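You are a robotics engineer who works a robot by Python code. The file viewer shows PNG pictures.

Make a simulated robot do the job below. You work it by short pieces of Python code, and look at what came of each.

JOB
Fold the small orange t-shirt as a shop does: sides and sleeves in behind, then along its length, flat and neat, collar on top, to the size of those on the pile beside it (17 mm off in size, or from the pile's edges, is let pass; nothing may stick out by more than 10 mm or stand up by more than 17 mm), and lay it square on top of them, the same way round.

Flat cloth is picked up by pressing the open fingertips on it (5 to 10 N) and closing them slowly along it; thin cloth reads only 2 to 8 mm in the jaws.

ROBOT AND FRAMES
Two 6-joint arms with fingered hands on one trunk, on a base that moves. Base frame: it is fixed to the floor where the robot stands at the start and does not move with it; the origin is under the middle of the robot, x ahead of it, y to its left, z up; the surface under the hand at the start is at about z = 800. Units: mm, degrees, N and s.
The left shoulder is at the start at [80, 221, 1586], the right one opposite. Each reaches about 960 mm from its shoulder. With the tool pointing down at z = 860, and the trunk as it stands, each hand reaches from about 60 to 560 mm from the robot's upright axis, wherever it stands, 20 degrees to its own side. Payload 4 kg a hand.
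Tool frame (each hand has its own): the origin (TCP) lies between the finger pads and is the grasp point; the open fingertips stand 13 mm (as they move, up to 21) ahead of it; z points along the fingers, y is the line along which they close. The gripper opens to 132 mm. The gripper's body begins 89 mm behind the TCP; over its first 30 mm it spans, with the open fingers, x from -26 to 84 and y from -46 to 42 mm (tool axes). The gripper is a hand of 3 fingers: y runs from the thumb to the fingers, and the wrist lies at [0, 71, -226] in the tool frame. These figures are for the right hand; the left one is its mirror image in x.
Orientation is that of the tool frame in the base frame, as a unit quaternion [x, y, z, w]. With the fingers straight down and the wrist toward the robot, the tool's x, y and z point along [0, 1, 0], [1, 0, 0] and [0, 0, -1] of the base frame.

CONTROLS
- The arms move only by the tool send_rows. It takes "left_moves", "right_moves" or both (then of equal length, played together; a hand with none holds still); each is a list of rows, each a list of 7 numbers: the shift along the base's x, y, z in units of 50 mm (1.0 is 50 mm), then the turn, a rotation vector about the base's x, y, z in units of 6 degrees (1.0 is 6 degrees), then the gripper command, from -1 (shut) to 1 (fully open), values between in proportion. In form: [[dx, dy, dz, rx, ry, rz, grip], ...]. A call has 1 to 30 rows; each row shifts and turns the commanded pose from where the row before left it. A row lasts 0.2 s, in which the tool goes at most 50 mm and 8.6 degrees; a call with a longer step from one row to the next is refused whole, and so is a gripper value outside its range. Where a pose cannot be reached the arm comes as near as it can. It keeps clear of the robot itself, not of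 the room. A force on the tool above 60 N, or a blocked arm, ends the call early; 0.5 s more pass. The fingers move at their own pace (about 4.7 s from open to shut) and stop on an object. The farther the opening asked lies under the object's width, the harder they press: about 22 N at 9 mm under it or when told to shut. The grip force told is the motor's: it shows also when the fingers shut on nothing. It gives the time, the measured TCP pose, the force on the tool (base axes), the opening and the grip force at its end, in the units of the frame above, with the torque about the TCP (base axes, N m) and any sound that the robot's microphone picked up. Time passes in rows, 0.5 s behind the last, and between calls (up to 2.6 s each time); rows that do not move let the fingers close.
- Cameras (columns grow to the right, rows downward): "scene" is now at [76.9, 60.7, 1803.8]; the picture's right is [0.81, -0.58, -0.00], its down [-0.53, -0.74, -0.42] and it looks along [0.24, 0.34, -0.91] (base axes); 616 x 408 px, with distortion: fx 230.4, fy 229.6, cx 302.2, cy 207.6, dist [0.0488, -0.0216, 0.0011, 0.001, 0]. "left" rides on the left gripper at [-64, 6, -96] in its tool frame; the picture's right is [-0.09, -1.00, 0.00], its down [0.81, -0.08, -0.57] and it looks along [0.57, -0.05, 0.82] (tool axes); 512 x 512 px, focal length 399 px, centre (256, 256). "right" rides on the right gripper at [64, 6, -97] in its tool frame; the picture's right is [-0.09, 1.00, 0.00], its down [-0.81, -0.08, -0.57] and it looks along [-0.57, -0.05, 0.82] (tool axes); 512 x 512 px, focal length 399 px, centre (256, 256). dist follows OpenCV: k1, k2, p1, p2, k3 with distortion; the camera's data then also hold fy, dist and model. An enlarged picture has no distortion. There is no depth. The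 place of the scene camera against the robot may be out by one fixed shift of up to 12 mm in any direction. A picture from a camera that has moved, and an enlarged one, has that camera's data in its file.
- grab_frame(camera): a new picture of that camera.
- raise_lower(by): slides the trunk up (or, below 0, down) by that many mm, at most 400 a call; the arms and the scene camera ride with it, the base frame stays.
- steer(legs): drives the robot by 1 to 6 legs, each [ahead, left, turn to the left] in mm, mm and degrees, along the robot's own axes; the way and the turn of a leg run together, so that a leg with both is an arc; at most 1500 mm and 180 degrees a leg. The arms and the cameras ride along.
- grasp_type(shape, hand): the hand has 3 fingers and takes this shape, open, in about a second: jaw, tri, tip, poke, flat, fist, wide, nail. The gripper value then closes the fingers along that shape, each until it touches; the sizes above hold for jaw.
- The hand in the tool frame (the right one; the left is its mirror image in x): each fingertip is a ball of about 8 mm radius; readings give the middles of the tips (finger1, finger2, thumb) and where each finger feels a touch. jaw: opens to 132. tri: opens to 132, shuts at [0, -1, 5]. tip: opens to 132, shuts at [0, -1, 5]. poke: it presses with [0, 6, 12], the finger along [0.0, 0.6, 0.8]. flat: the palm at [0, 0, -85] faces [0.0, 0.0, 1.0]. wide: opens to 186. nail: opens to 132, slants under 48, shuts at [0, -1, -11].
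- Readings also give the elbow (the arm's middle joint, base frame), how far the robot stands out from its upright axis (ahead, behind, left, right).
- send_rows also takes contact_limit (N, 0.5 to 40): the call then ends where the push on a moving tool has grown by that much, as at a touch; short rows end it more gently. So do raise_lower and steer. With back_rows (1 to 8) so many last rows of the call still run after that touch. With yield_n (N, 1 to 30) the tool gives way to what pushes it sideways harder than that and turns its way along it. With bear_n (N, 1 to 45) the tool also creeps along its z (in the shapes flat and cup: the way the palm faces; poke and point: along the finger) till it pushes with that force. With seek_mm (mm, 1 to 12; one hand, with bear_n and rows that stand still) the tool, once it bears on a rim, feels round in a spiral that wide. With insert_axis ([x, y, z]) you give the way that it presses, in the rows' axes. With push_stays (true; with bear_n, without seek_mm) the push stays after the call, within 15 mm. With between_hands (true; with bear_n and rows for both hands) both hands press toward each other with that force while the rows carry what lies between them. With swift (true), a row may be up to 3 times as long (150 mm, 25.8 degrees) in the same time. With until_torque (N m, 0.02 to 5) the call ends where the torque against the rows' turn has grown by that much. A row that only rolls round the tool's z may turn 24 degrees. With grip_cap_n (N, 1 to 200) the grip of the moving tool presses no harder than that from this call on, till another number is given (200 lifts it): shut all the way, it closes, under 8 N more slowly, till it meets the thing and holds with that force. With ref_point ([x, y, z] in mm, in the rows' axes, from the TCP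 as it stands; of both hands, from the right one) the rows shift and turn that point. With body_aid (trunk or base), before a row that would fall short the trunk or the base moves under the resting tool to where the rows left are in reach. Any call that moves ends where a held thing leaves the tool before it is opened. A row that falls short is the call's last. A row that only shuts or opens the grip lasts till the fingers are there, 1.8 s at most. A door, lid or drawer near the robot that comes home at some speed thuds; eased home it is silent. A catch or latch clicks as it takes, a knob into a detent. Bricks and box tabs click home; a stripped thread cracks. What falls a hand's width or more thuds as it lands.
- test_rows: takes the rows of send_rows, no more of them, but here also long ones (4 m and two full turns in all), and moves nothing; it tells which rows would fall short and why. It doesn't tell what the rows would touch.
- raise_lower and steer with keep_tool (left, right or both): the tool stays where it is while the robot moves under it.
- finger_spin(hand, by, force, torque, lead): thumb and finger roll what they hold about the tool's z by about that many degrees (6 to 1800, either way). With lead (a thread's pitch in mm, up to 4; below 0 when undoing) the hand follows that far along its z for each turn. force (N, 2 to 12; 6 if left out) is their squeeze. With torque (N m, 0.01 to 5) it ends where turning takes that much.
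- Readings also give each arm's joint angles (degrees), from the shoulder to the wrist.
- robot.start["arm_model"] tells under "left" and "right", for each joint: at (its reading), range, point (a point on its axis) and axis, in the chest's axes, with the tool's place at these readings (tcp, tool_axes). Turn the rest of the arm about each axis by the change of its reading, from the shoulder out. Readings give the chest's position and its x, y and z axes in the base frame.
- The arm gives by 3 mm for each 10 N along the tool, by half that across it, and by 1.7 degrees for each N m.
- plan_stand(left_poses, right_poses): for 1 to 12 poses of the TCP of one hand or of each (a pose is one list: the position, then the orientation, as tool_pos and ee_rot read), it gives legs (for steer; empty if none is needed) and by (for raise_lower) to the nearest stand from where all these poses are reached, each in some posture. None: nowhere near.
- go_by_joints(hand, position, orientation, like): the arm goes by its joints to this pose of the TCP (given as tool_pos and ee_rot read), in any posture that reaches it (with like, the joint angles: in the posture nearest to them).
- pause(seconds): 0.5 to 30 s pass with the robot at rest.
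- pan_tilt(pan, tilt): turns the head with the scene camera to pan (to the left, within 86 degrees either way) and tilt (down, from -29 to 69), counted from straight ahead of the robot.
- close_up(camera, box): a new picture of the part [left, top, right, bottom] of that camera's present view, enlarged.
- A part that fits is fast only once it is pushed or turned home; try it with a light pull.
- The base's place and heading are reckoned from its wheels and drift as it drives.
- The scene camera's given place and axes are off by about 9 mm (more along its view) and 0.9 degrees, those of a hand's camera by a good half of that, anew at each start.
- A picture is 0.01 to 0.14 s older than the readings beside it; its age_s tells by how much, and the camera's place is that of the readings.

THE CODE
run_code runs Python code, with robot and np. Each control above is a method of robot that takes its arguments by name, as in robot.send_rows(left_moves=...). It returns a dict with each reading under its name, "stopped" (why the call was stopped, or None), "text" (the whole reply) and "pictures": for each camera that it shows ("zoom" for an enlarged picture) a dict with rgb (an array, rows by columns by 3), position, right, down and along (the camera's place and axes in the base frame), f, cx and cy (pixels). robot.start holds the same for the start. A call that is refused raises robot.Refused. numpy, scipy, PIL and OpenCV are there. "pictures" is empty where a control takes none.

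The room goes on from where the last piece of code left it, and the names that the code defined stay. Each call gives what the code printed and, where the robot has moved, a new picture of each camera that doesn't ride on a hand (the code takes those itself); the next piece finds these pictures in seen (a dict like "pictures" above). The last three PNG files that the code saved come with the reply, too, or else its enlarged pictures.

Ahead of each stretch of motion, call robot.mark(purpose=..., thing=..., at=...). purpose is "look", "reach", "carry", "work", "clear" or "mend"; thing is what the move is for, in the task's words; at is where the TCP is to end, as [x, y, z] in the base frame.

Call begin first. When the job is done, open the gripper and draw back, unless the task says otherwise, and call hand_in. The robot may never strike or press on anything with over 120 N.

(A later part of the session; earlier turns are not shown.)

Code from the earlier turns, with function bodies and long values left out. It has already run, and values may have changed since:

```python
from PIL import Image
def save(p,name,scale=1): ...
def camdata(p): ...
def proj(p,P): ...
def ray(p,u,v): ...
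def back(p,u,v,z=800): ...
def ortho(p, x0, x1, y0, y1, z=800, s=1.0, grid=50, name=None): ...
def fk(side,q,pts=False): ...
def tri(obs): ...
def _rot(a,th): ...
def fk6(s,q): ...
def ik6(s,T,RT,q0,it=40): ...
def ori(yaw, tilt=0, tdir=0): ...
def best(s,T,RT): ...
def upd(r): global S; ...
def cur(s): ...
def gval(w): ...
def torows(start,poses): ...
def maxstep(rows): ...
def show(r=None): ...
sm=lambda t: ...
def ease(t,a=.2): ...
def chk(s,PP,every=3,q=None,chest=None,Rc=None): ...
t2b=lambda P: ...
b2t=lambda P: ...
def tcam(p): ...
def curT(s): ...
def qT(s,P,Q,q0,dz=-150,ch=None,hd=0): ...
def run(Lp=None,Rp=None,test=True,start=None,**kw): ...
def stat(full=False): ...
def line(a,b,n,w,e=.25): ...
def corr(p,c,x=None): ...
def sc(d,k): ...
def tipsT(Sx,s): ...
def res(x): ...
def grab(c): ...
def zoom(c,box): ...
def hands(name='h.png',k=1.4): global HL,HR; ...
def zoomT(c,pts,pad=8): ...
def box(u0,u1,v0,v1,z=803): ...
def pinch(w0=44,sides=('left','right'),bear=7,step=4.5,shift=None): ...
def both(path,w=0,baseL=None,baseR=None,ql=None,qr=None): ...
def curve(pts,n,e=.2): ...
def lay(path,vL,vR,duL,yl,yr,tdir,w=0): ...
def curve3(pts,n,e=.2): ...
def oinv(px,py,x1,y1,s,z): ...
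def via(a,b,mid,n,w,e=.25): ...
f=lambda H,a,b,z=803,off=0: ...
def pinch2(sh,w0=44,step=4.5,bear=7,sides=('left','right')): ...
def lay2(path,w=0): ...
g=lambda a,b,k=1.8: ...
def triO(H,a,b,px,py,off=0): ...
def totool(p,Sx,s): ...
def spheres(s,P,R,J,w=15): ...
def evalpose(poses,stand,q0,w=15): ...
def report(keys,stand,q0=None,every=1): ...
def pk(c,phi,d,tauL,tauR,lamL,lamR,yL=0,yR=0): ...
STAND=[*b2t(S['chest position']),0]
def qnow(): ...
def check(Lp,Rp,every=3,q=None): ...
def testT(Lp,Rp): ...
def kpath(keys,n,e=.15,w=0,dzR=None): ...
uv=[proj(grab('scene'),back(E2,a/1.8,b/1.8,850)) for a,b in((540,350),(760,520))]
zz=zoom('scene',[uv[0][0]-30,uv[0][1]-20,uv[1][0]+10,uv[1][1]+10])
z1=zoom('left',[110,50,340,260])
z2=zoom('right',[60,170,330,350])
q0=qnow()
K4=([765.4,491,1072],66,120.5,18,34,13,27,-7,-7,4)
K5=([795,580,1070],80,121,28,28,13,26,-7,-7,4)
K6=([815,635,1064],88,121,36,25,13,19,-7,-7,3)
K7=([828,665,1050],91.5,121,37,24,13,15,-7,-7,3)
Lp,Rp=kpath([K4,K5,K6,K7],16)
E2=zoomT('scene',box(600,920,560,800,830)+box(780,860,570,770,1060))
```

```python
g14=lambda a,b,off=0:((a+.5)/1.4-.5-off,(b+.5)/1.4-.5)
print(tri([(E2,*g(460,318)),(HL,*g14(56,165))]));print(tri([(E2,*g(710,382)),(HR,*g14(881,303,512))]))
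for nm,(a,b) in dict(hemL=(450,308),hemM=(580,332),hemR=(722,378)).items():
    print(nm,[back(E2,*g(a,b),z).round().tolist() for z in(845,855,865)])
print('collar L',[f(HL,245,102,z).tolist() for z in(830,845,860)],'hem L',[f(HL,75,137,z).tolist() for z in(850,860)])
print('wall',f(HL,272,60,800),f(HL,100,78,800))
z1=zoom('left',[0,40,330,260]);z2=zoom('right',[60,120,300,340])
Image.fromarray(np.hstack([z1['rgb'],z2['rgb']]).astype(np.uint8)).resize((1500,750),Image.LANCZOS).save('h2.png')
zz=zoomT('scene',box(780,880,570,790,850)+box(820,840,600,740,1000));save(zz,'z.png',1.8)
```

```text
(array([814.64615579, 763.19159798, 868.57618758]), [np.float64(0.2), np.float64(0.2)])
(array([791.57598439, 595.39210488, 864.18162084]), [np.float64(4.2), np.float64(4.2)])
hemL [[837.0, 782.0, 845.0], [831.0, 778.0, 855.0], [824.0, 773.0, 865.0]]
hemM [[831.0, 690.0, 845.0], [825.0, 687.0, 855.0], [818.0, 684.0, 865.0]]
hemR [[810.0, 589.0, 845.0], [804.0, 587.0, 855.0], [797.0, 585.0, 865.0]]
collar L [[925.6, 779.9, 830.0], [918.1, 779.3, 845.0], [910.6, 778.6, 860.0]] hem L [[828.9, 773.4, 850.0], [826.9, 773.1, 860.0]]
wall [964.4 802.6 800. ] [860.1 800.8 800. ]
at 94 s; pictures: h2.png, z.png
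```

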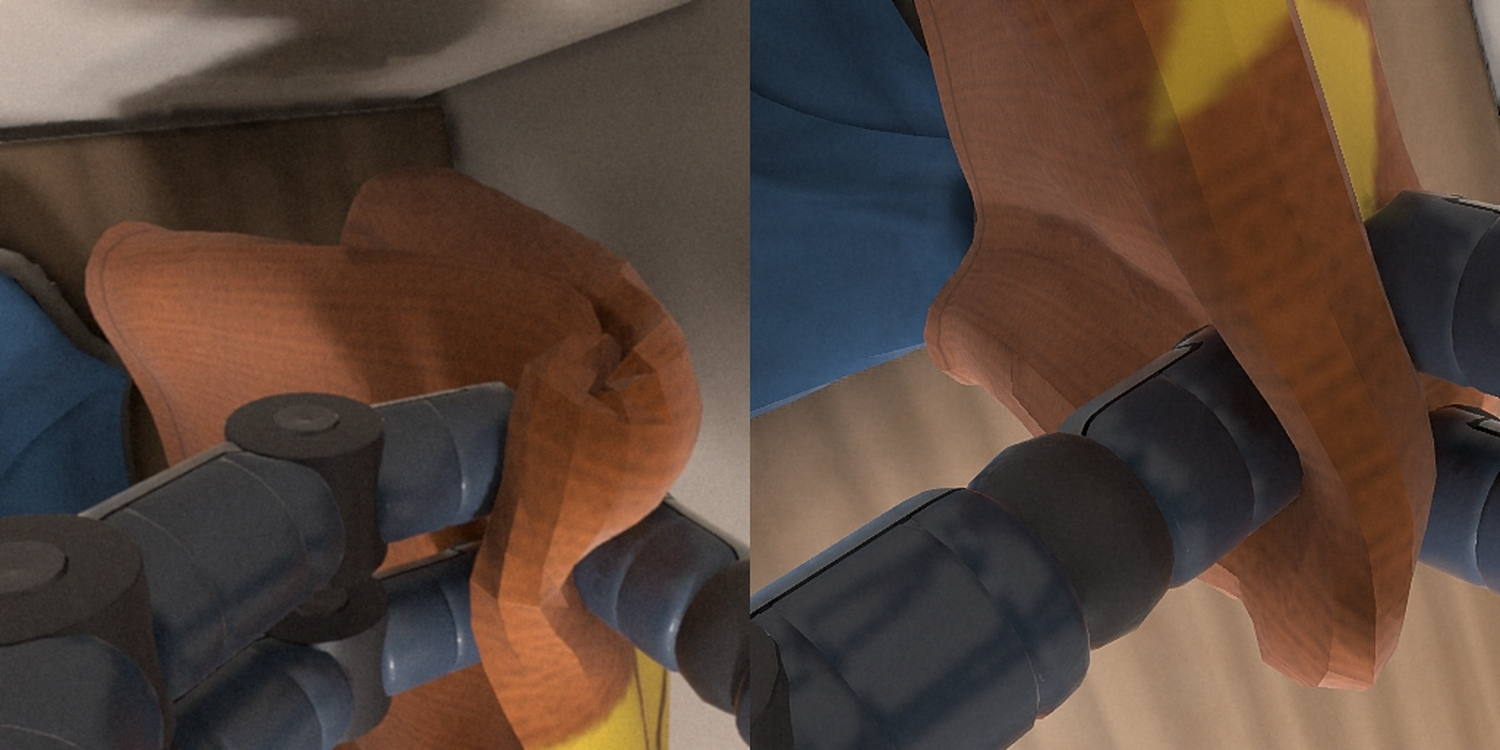

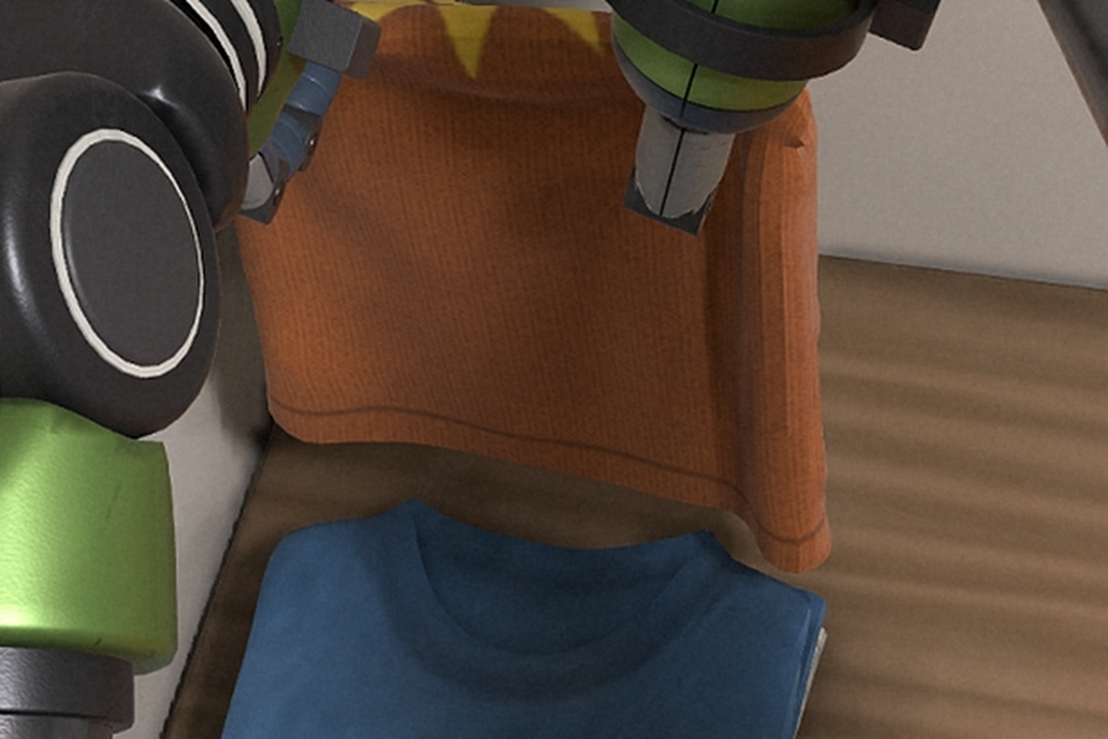

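```python
K7=([827.7,664.2,1050.4],91.5,121.5,37,24,13,15,-7,-7,3)
ks=[K7,([841,664,1029],91.5,121.5,37,24,13,15,-7,-7,3),([825,664.5,1016],91.5,121.5,37,24,13.5,15.5,-7,-7,3),([785,666,1003],91.5,121.5,37,24,15,17,-7,-7,3),([740,668,972],91.5,121.5,36,23,17,18.5,-7,-7,3),([700,670,936],91.5,121.5,34,21,18,19.5,-7,-7,3)]
Lp,Rp=kpath(ks,17);check(Lp,Rp,3)
run(Lp,Rp);stat()
hands()
E2=zoomT('scene',box(590,880,560,800,830)+box(690,710,570,770,950));save(E2,'z.png',1.8)
```

```text
0 [ 829.  725. 1049.] [ 832.  603. 1046.] [ 12   4 109  18 -39 145] [ -33   52   47   25 -102   40] [0. 0.] gap 16 (13, 15) wall 11 tb 230
3 [ 832.  725. 1022.] [ 835.  603. 1019.] [ 12   4 105  20 -34 143] [-33  52  42  25 -97  38] [0. 0.] gap 16 (13, 15) wall 11 tb 203
6 [ 793.  726. 1008.] [ 796.  605. 1005.] [ 13  -3 109  22 -33 139] [ -34   43   56   27 -100   41] [0. 0.] gap 17 (13, 15) wall 12 tb 188
9 [757. 728. 988.] [761. 606. 985.] [ 13  -8 112  24 -31 135] [ -36   37   64   28 -101   43] [0. 0.] gap 17 (13, 15) wall 13 tb 169
12 [725. 729. 963.] [729. 608. 960.] [ 14 -13 112  27 -28 130] [-37  32  67  29 -99  44] [0. 0.] gap 17 (13, 15) wall 14 tb 144
15 [700. 731. 939.] [703. 609. 936.] [ 15 -16 112  30 -26 126] [-38  29  68  31 -98  44] [0. 0.] gap 17 (13, 15) wall 14 tb 121
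min gap, wall, table, max dq [ 16.  11. 119.   6.]
t 97.8 stopped None
left [698.9 730.4 937.8] yaw 162.3 z [ 0.55  0.27 -0.79] F [-1.1 -1.2 -0.3] w 13.6 gf 21.5 q [ 14. -18. 113.  28. -25. 127.]
   tips [[693.7, 744.5, 934.4], [691.1, 723.6, 925.7], [707.6, 727.7, 941.1]] {}
right [702.1 608.8 934.4] yaw -12.8 z [ 0.36  0.32 -0.88] F [0.9 1.3 0.5] w 10.9 gf 22.0 q [-38.  28.  71.  30. -98.  45.]
   tips [[712.7, 619.0, 938.4], [711.5, 597.0, 929.0], [693.6, 611.0, 929.8]] {}
at 98 s; pictures: scene, h.png, z.png
```

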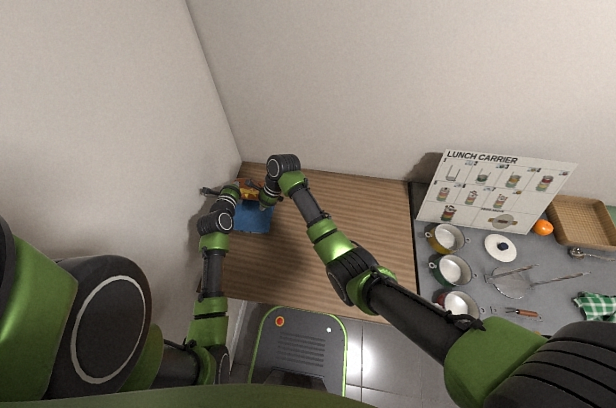

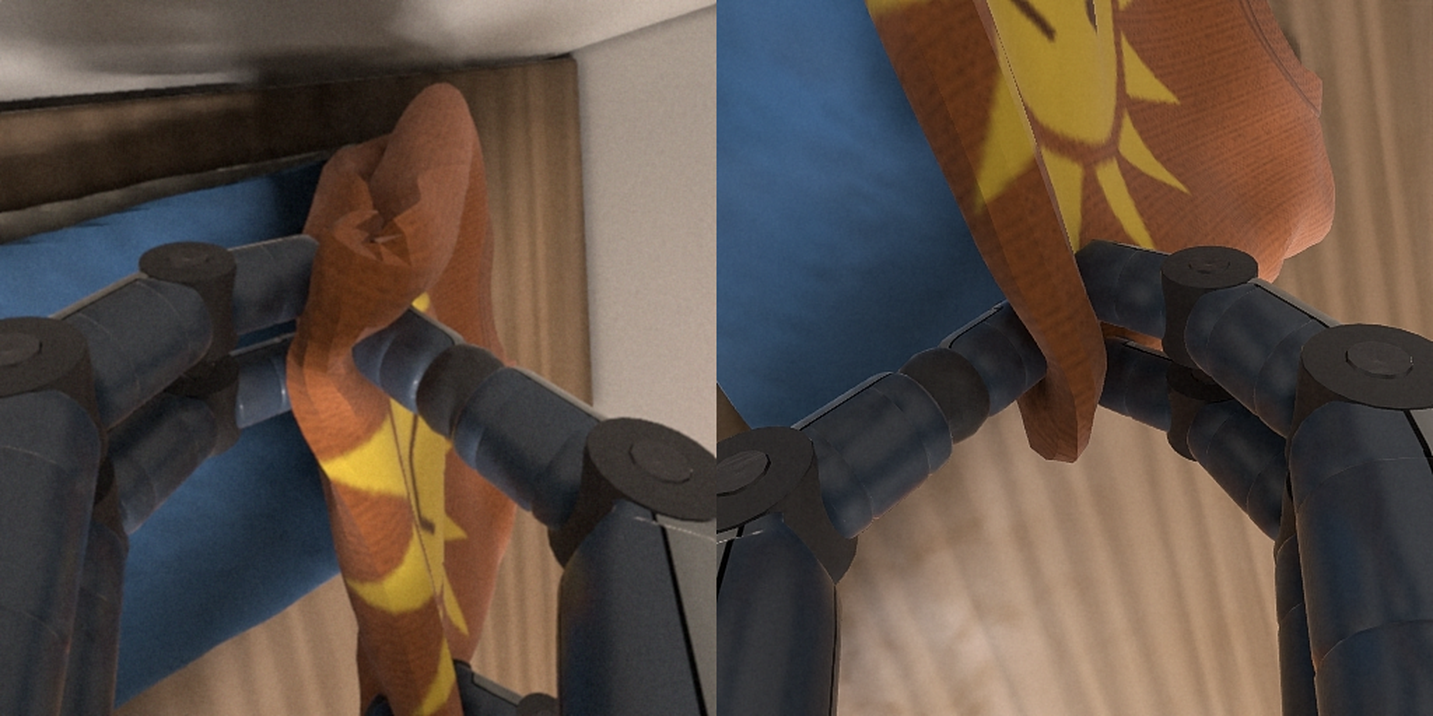

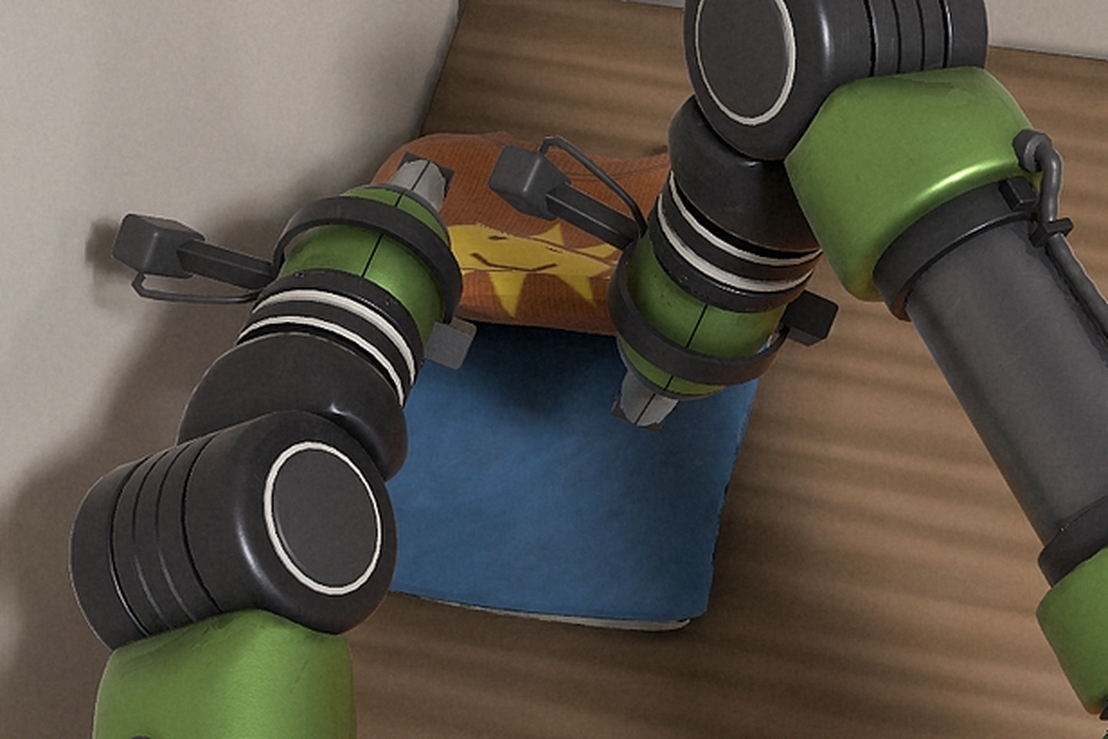

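```python
print('left bulge',[f(HL,440,84,z).tolist() for z in(850,865,880)],'hem half',[f(HL,335,152,z).tolist() for z in(845,860)])
print('right',[f(HR,1322,80,z,512).tolist() for z in(830,850,865)],[f(HR,1300,255,z,512).tolist() for z in(830,850,865)])
ks=[([700.5,669.6,936.1],91.5,121.5,34,21,18,19.5,-7,-7,3),([665,671,902],91.5,121.5,31,18,18.5,20,-7,-7,3),([638,671.5,880],91.5,121.5,28,15,19,20,-7,-7,3)]
Lp,Rp=kpath(ks,8,.2);check(Lp,Rp,3)
run(Lp,Rp);stat()
hands()
E2=zoomT('scene',box(590,860,560,800,850));save(E2,'z.png',1.8);ortho(E2,570,870,560,830,z=862,s=3,grid=20,name='o2.png')
```

```text
left bulge [[810.7, 787.5, 850.0], [797.4, 785.4, 865.0], [784.1, 783.4, 880.0]] hem half [[760.5, 769.1, 845.0], [751.5, 768.5, 860.0]]
right [[861.2, 651.2, 830.0], [844.4, 649.6, 850.0], [831.8, 648.5, 865.0]] [[833.8, 584.0, 830.0], [819.6, 588.7, 850.0], [808.9, 592.2, 865.0]]
0 [696. 730. 935.] [699. 609. 932.] [ 15 -17 112  30 -25 126] [-38  29  68  31 -98  44] [0. 0.] gap 17 (13, 15) wall 15 tb 116
3 [669. 732. 908.] [672. 610. 905.] [ 16 -20 111  32 -24 123] [-40  26  68  32 -96  44] [0. 0.] gap 17 (13, 15) wall 15 tb 91
6 [640. 732. 884.] [643. 611. 881.] [ 17 -23 110  30 -23 123] [-41  24  67  34 -95  43] [0. 0.] gap 16 (13, 15) wall 16 tb 68
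min gap, wall, table, max dq [16. 15. 66.  3.]
t 100.2 stopped None
left [636.  732.3 880.5] yaw 164.6 z [ 0.46  0.3  -0.84] F [-0.1 -1.4 -0.3] w 13.6 gf 21.6 q [ 16. -24. 111.  30. -22. 123.]
   tips [[629.7, 747.8, 876.7], [627.2, 725.4, 869.1], [645.1, 729.9, 882.9]] {}
right [639.2 610.7 878. ] yaw -10.3 z [ 0.24  0.34 -0.91] F [ 1.1  0.6 -0.2] w 11.0 gf 21.5 q [-41.  23.  68.  35. -96.  44.]
   tips [[649.8, 621.4, 880.9], [648.3, 599.4, 872.3], [630.2, 612.6, 874.4]] {}
at 101 s; pictures: scene, h.png, z.png, o2.png
```

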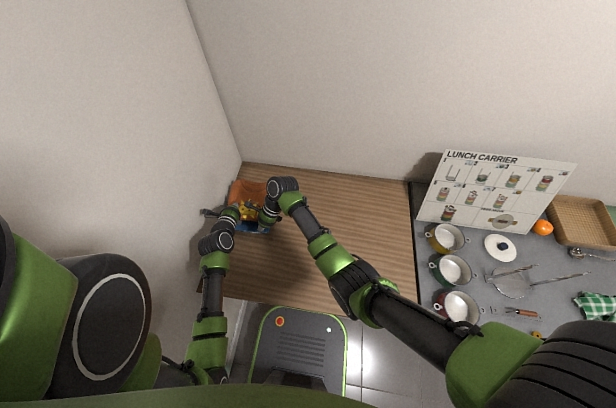

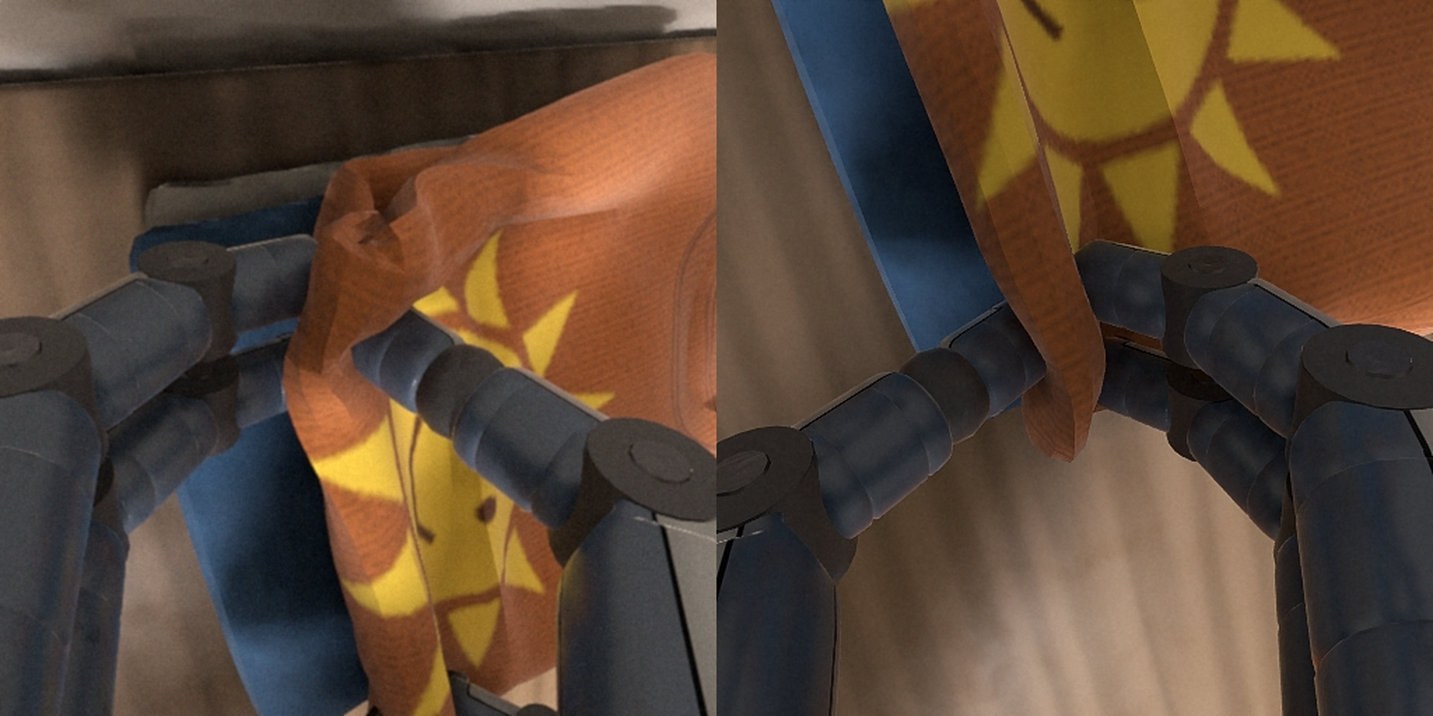

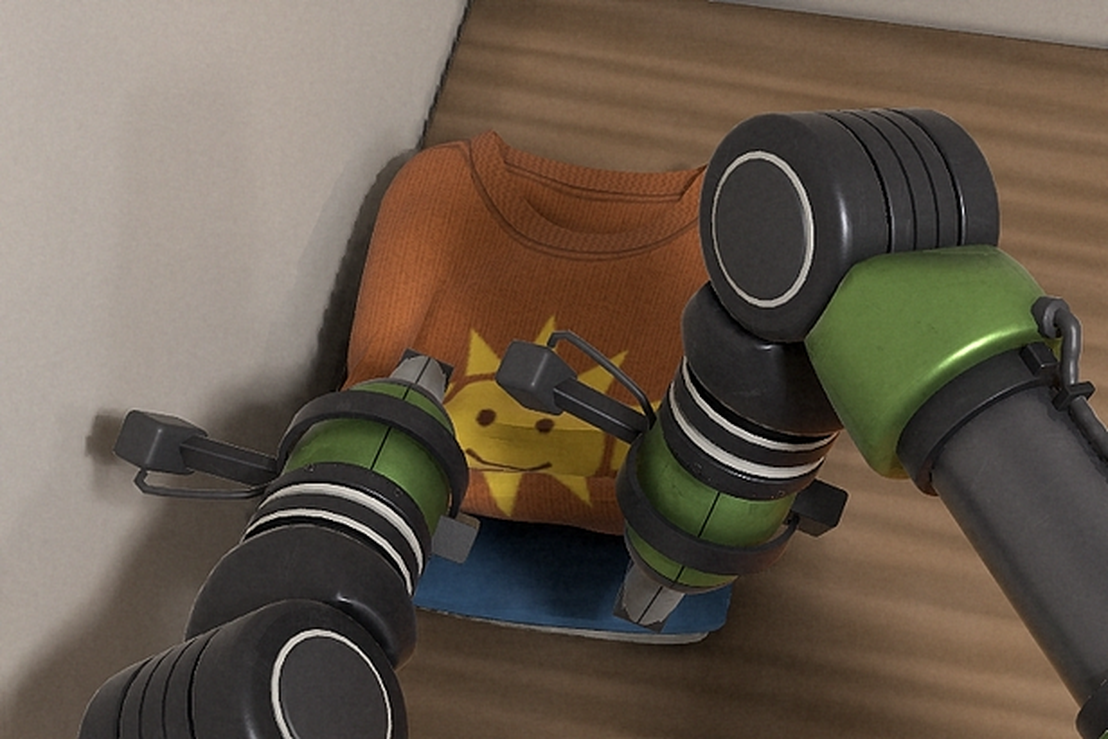

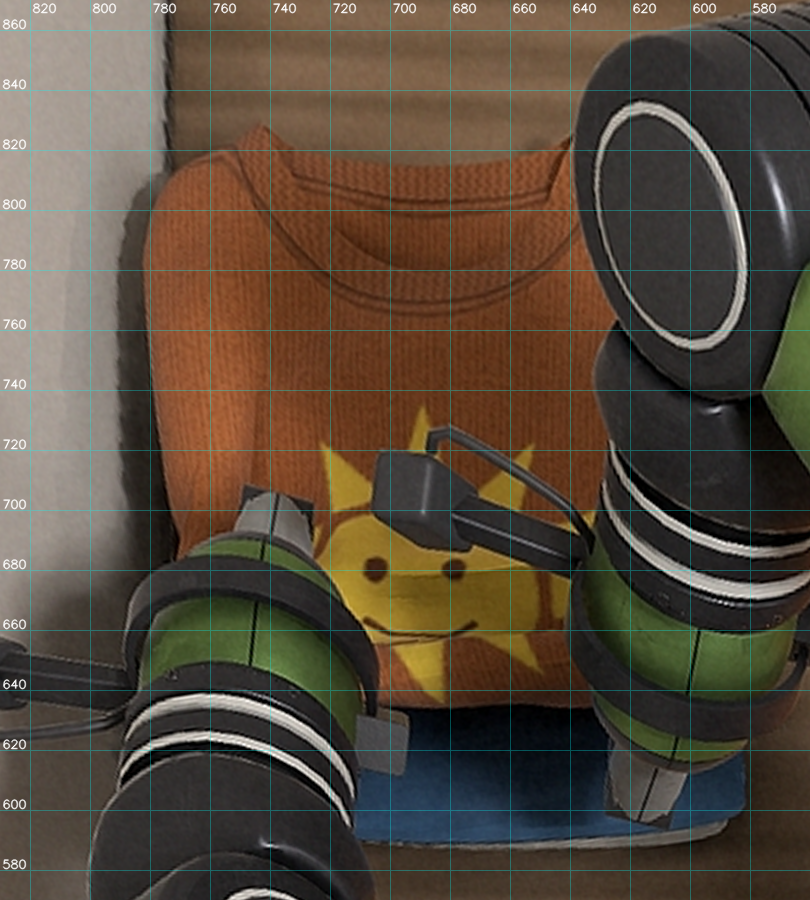

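```python
def triO2(H,a,b,px,py,off,Z,x1=870,y1=830,s=3,z=862):
    uv=proj(Z,oinv(px,py,x1,y1,s,z));P,e=tri([(H,*g14(a,b,off)),(Z,*uv)]);return P.round(1),e[0]
for nm,(a,b),(c,d) in [('t11',(497,231),(320,442)),('t12',(577,291),(423,405)),('t1',(613,395),(535,444)),('eye',(487,510),(454,569)),('t6',(312,470),(443,703))]:
    print(nm,*triO2(HL,a,b,c,d,0,E2))
print('R',*triO2(HR,1340,57,535,444,512,E2),*triO2(HR,979,208,540,672,512,E2))
print('left edge',[f(HL,690,55,z).tolist() for z in(850,860,870,880)],[f(HL,560,100,z).tolist() for z in(850,860,870,880)])
print('pile',[f(HL,150,188,z).tolist() for z in(810,)],[f(HL,135,240,z).tolist() for z in(828,)],[f(HL,470,137,z).tolist() for z in(810,)])
print('right edge',[f(HR,1425,332,z,512).tolist() for z in(850,860,870)])
z1=zoom('left',[200,20,512,260]);save(z1,'z.png',2)
```

```text
t11 [742.7 738.3 811.6] 6.5
t12 [761.4 705.6 820.1] 3.7
t1 [746.1 666.  839.5] 12.5
eye [672.2 673.5 876.2] 1.1
t6 [637.7 686.9 847.8] 3.6
R [726.5 653.9 852.9] 0.2 [630.  639.8 897.7] 0.4
left edge [[789.1, 784.7, 850.0], [774.3, 783.0, 860.0], [759.6, 781.2, 870.0], [744.9, 779.5, 880.0]] [[730.3, 775.5, 850.0], [720.0, 774.5, 860.0], [709.7, 773.4, 870.0], [699.4, 772.4, 880.0]]
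pile [[615.3, 769.1, 810.0]] [[606.2, 756.6, 828.0]] [[727.5, 770.9, 810.0]]
right edge [[742.2, 576.2, 850.0], [734.2, 580.3, 860.0], [726.2, 584.5, 870.0]]
at 101 s; pictures: z.png
```

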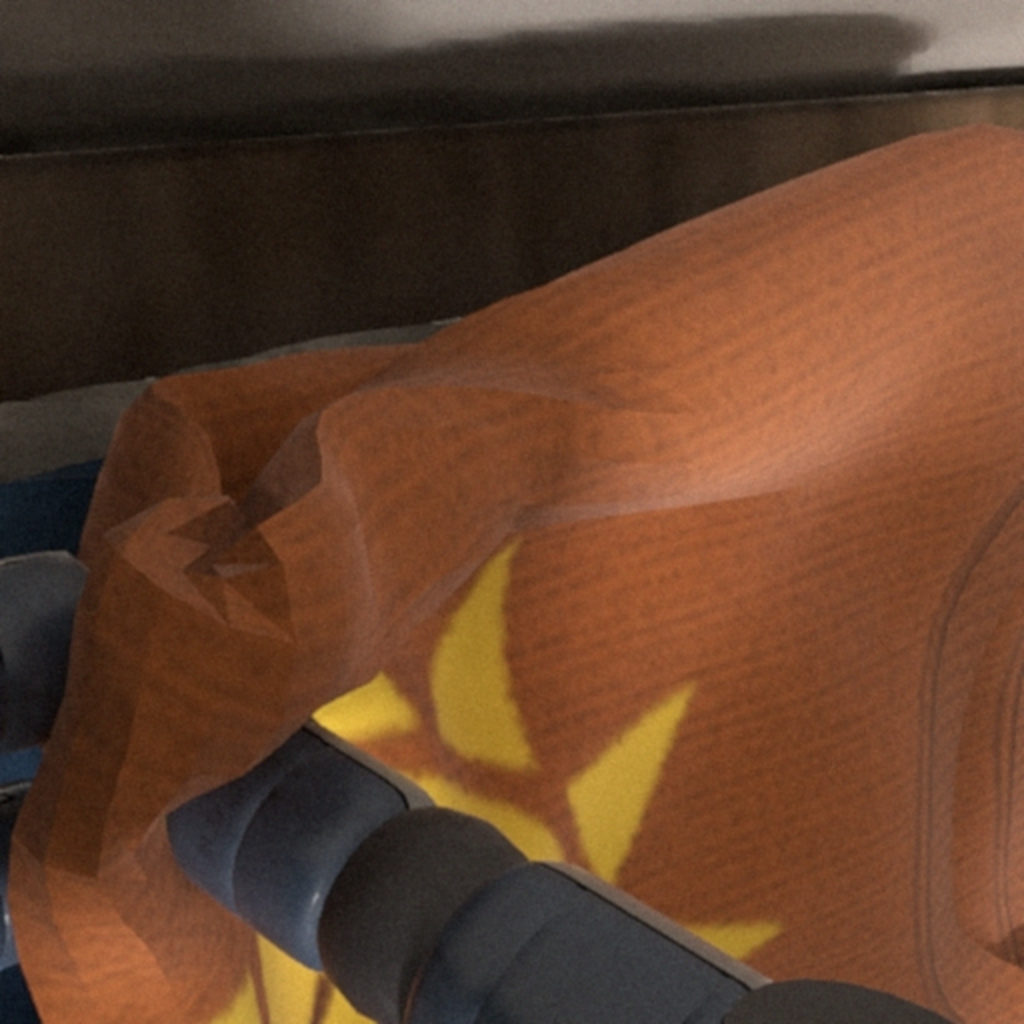

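```python
for nm,(a,b),(c,d) in [('t11',(577,291),(320,442)),('t12',(613,395),(423,405)),('eyeL',(487,510),(375,569))]:
    print(nm,*triO2(HL,a,b,c,d,0,E2))
z2=zoom('right',[250,0,512,330]);save(z2,'z.png',1.8)
z3=zoom('left',[330,330,512,512]);save(z3,'z2.png',1.5)
print([f(HL,553,667,z).tolist() for z in(850,860,870)])
E3=zoomT('scene',box(680,850,680,810,860));save(E3,'z3.png',1.6)
```

```text
t11 [720.7 721.8 863.9] 0.9
t12 [730.8 686.3 867.6] 1.0
eyeL [659.2 690.8 897.8] 3.4
[[714.1, 569.8, 850.0], [705.0, 584.2, 860.0], [695.9, 598.7, 870.0]]
at 101 s; pictures: z.png, z2.png, z3.png
```

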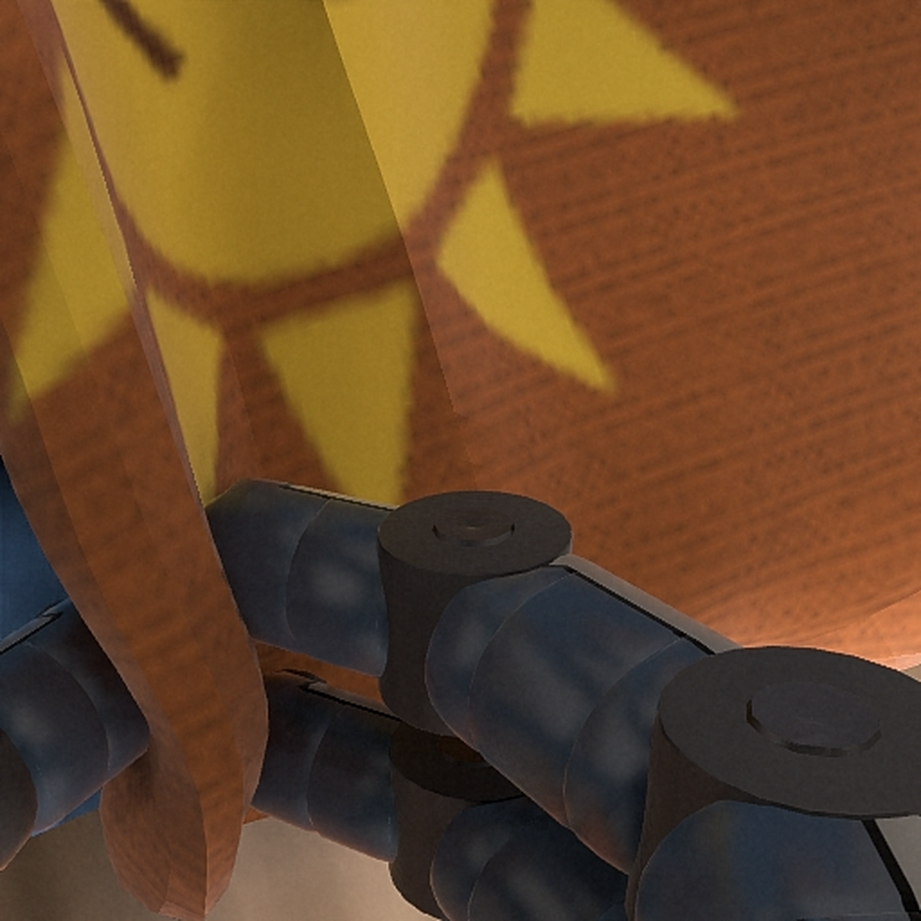

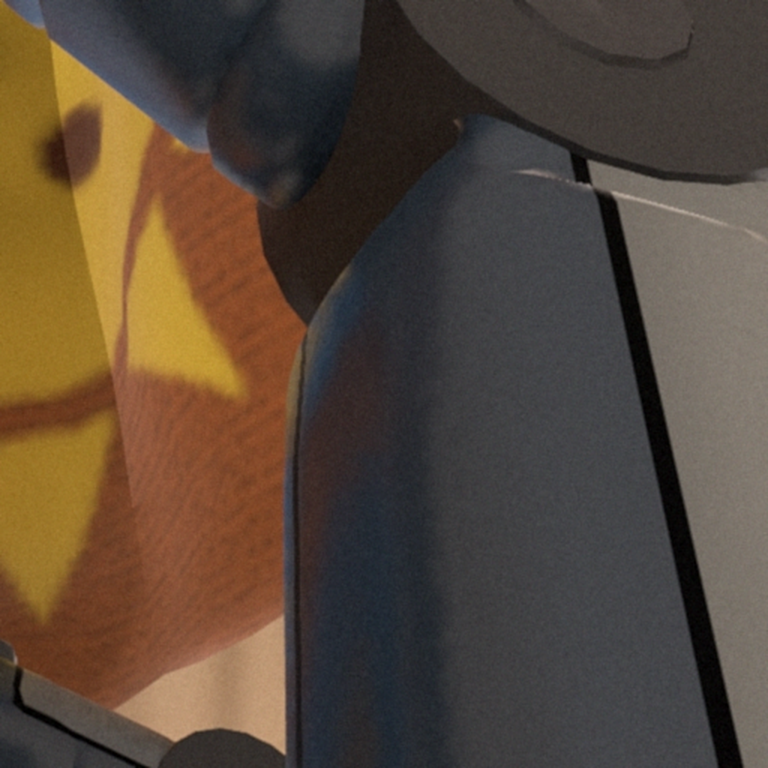

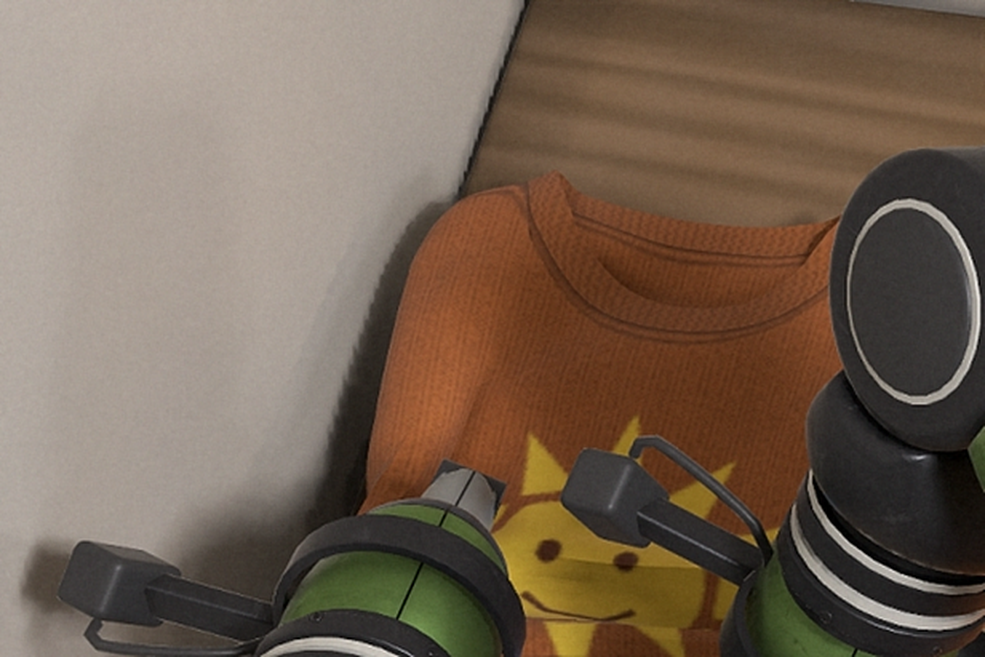

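```python
ks=[([637.6,671.5,879.3],91.5,121.5,28,15,19,20,-7,-7,3),([627,671,872],90.5,121.5,27,14,19,20,-7,-7,3),([620,670.5,867],89.5,121.5,26,13,19,20,-7,-7,3)]
Lp,Rp=kpath(ks,4,.25);check(Lp,Rp,0)
run(Lp,Rp);stat()
hands()
E2=zoomT('scene',box(590,860,560,800,850));ortho(E2,570,870,560,830,z=860,s=3,grid=20,name='o2.png')
```

```text
min gap, wall, table, max dq [16. 16. 54.  2.]
left hand would fall short: row 2, 3, 4 (row 2: the arm would meet the robot's body; short by 4.0 mm and 0.0 degrees; the last pose is in reach with the trunk moved by 100.0 mm; with body_aid the robot looks for a place from which the rows are in reach)
left fingertips at the last pose, as now bent (base frame): [[256.0, 932.0, 866.0], [263.0, 911.0, 858.0], [277.0, 923.0, 871.0]]
right fingertips at the last pose, as now bent (base frame): [[322.0, 824.0, 868.0], [329.0, 803.0, 860.0], [307.0, 809.0, 862.0]]
Traceback (most recent call last):
  File "code55", line 4, in <module>
    run(Lp,Rp);stat()
    ~~~^^^^^^^
  File "code14", line 12, in run
    if 'fall short' in t['text']: print(t['text']);raise RuntimeError('short')
                                                   ^^^^^^^^^^^^^^^^^^^^^^^^^^^
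RuntimeError: short
at 101 s; pictures: scene
```

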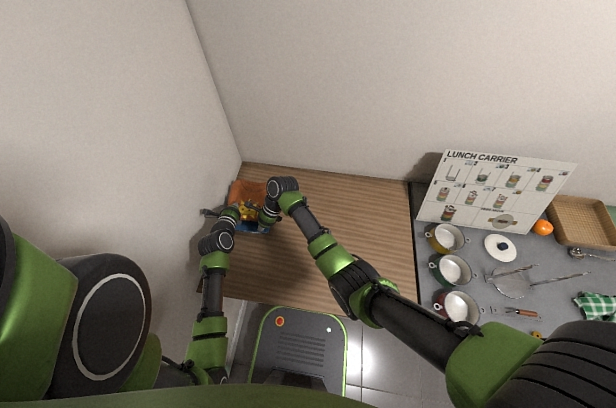

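```python
ks=[([637.6,671.5,879.3],91.5,121.5,28,15,19,20,-7,-7,3),([627,671,872],90.5,121.5,23,11,19,21,-7,-7,3),([620,670.5,867],89.5,121.5,19,7,19,22,-7,-7,3)]
Lp,Rp=kpath(ks,4,.25);check(Lp,Rp,1)
run(Lp,Rp);stat()
hands()
E2=zoomT('scene',box(590,860,560,800,850));ortho(E2,570,870,560,830,z=860,s=3,grid=20,name='o2.png')
```

```text
0 [633. 732. 879.] [636. 611. 876.] [ 16 -23 110  27 -24 126] [-41  24  66  35 -96  43] [0. 0.] gap 16 (13, 15) wall 16 tb 64
1 [628. 732. 874.] [629. 610. 871.] [ 16 -23 111  22 -27 131] [-41  24  65  37 -96  43] [0. 0.] gap 16 (13, 15) wall 17 tb 61
2 [623. 731. 870.] [623. 610. 867.] [ 15 -22 111  17 -30 135] [-40  25  63  39 -97  42] [0. 0.] gap 17 (13, 15) wall 17 tb 59
3 [621. 731. 868.] [619. 610. 866.] [ 15 -22 111  15 -31 137] [-40  25  62  40 -97  42] [0. 0.] gap 18 (13, 15) wall 17 tb 58
min gap, wall, table, max dq [16. 16. 58.  5.]
t 102.1 stopped None
left [621.1 731.3 869.3] yaw 166.5 z [ 0.32  0.31 -0.89] F [ 0.2 -1.   1.2] w 13.1 gf 22.0 q [ 14. -23. 112.  14. -31. 139.]
   tips [[614.0, 746.7, 866.5], [612.3, 724.2, 859.1], [630.5, 729.1, 870.3]] {}
right [619.9 610.  867.5] yaw -9.5 z [ 0.13  0.37 -0.92] F [3.  0.5 2.3] w 11.0 gf 22.2 q [-40.  24.  65.  40. -98.  43.]
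   tips [[630.6, 620.7, 869.5], [628.5, 599.1, 860.4], [610.6, 611.9, 865.1]] {}
at 102 s; pictures: scene, h.png, o2.png
```

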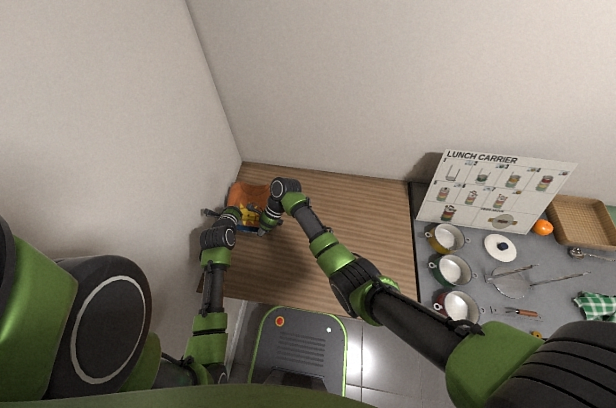

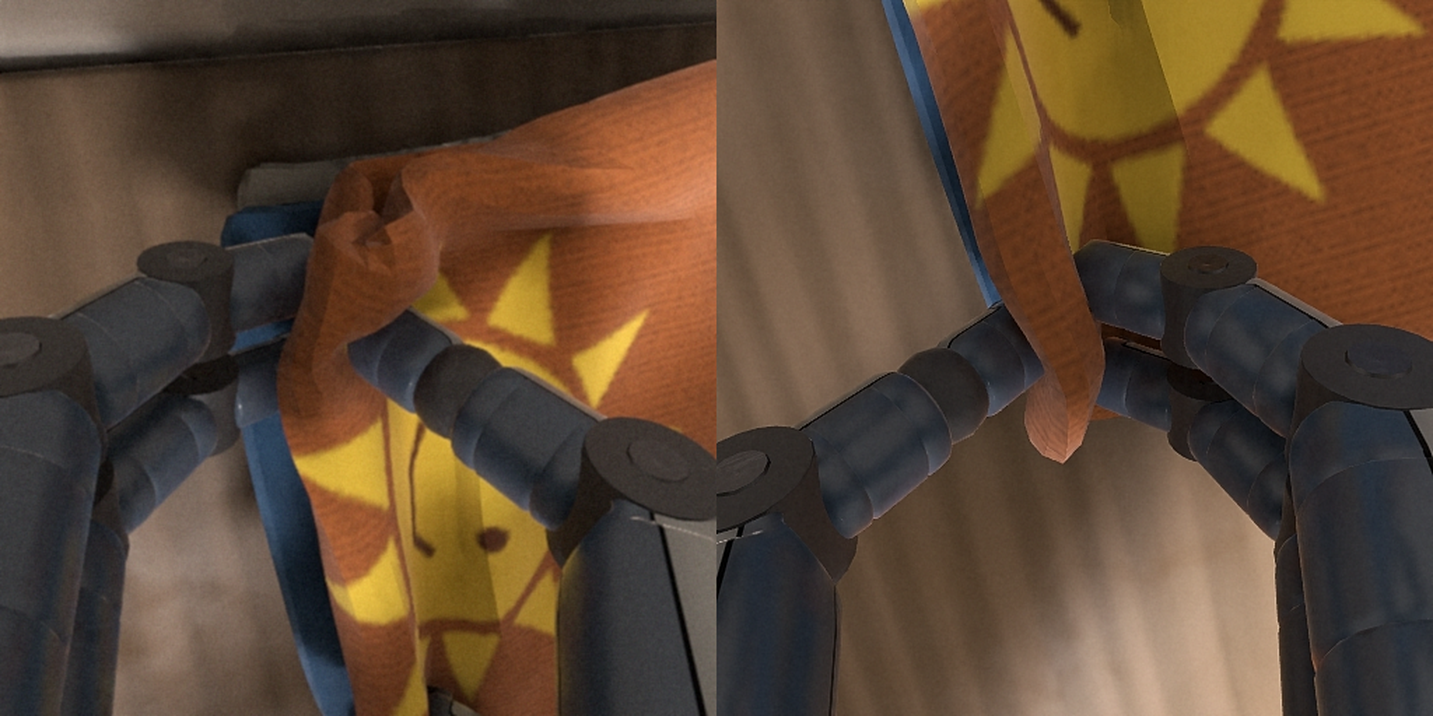

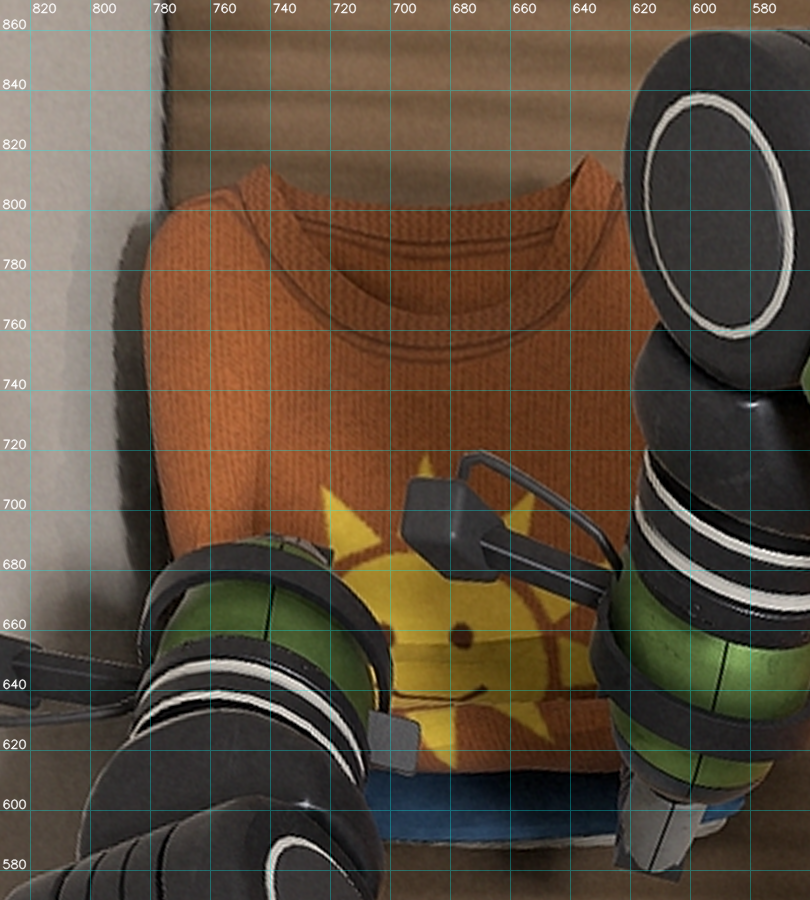

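```python
robot.mark(purpose='clear',thing='folded orange t-shirt',at=t2b([650,722,960]).round().tolist())
seq=[(-1,0,19,7),(-3,1,18,6.5),(-6,2,17,5.5),(-9,3,16,4.5),(-11,4.5,15,3.5),(-13,6,14,3),(-14,8,13,3),(-14,12,13,3),(-14,20,13,3),(-13,32,13,4),(-10,48,13,5),(-5,64,13,6),(0,76,13,7)]
Lp=[];Rp=[]
for du,dz,tL,tR in seq:
    l,r_=pk([620.5+du,670.6,868.4+dz],89.5,121.5+max(0,dz-12)*.3,tL,tR,19,22,-7,-7)
    sh=np.array([0,-max(0,dz-12)*.2,0])
    Lp.append((l[0]+[0,0,1]+sh,l[1],52));Rp.append((r_[0]-[0,0,1]+sh,r_[1],52))
check(Lp,Rp,3)
run(Lp,Rp);stat()
hands()
E2=zoomT('scene',box(580,850,560,800,850));ortho(E2,570,870,560,830,z=860,s=3,grid=20,name='o2.png')
```

```text
0 [620. 731. 869.] [619. 610. 867.] [ 15 -22 111  16 -32 137] [-40  25  63  41 -98  42] [0. 0.] gap 18 (13, 15) wall 17 tb 54
3 [612. 731. 872.] [611. 610. 870.] [ 15 -22 113  11 -35 142] [ -40   25   62   42 -100   43] [0. 0.] gap 17 (17, 15) wall 18 tb 59
6 [607. 731. 877.] [606. 610. 875.] [ 14 -21 114   7 -40 146] [ -40   25   63   43 -101   43] [0. 0.] gap 13 (17, 15) wall 18 tb 67
9 [608. 730. 901.] [607. 603. 899.] [ 13 -21 118   6 -44 147] [ -39   24   70   43 -104   46] [0. 0.] gap 15 (17, 15) wall 19 tb 91
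12 [621. 728. 945.] [620. 587. 943.] [ 12 -19 124   4 -52 149] [ -38   22   80   43 -110   50] [0. 0.] gap 21 (17, 15) wall 22 tb 135
min gap, wall, table, max dq [13. 17. 54.  4.]
t 106.0 stopped None
left [620.5 728.4 945. ] yaw 168.6 z [ 0.22  0.31 -0.92] F [-0.5 -0.3 -1. ] w 53.0 gf 0.1 q [ 12. -20. 125.   4. -52. 150.]
   tips [[590.7, 748.1, 939.3], [587.6, 725.3, 930.9], [655.5, 722.9, 947.6]] {}
right [620.1 587.7 941.1] yaw -9.9 z [ 0.13  0.37 -0.92] F [ 0.4 -0.8 -0.6] w 53.3 gf 0.0 q [ -38.   21.   81.   43. -110.   51.]
   tips [[655.4, 594.2, 943.4], [653.2, 572.8, 934.3], [584.8, 595.4, 935.0]] {}
at 106 s; pictures: scene, h.png, o2.png
```

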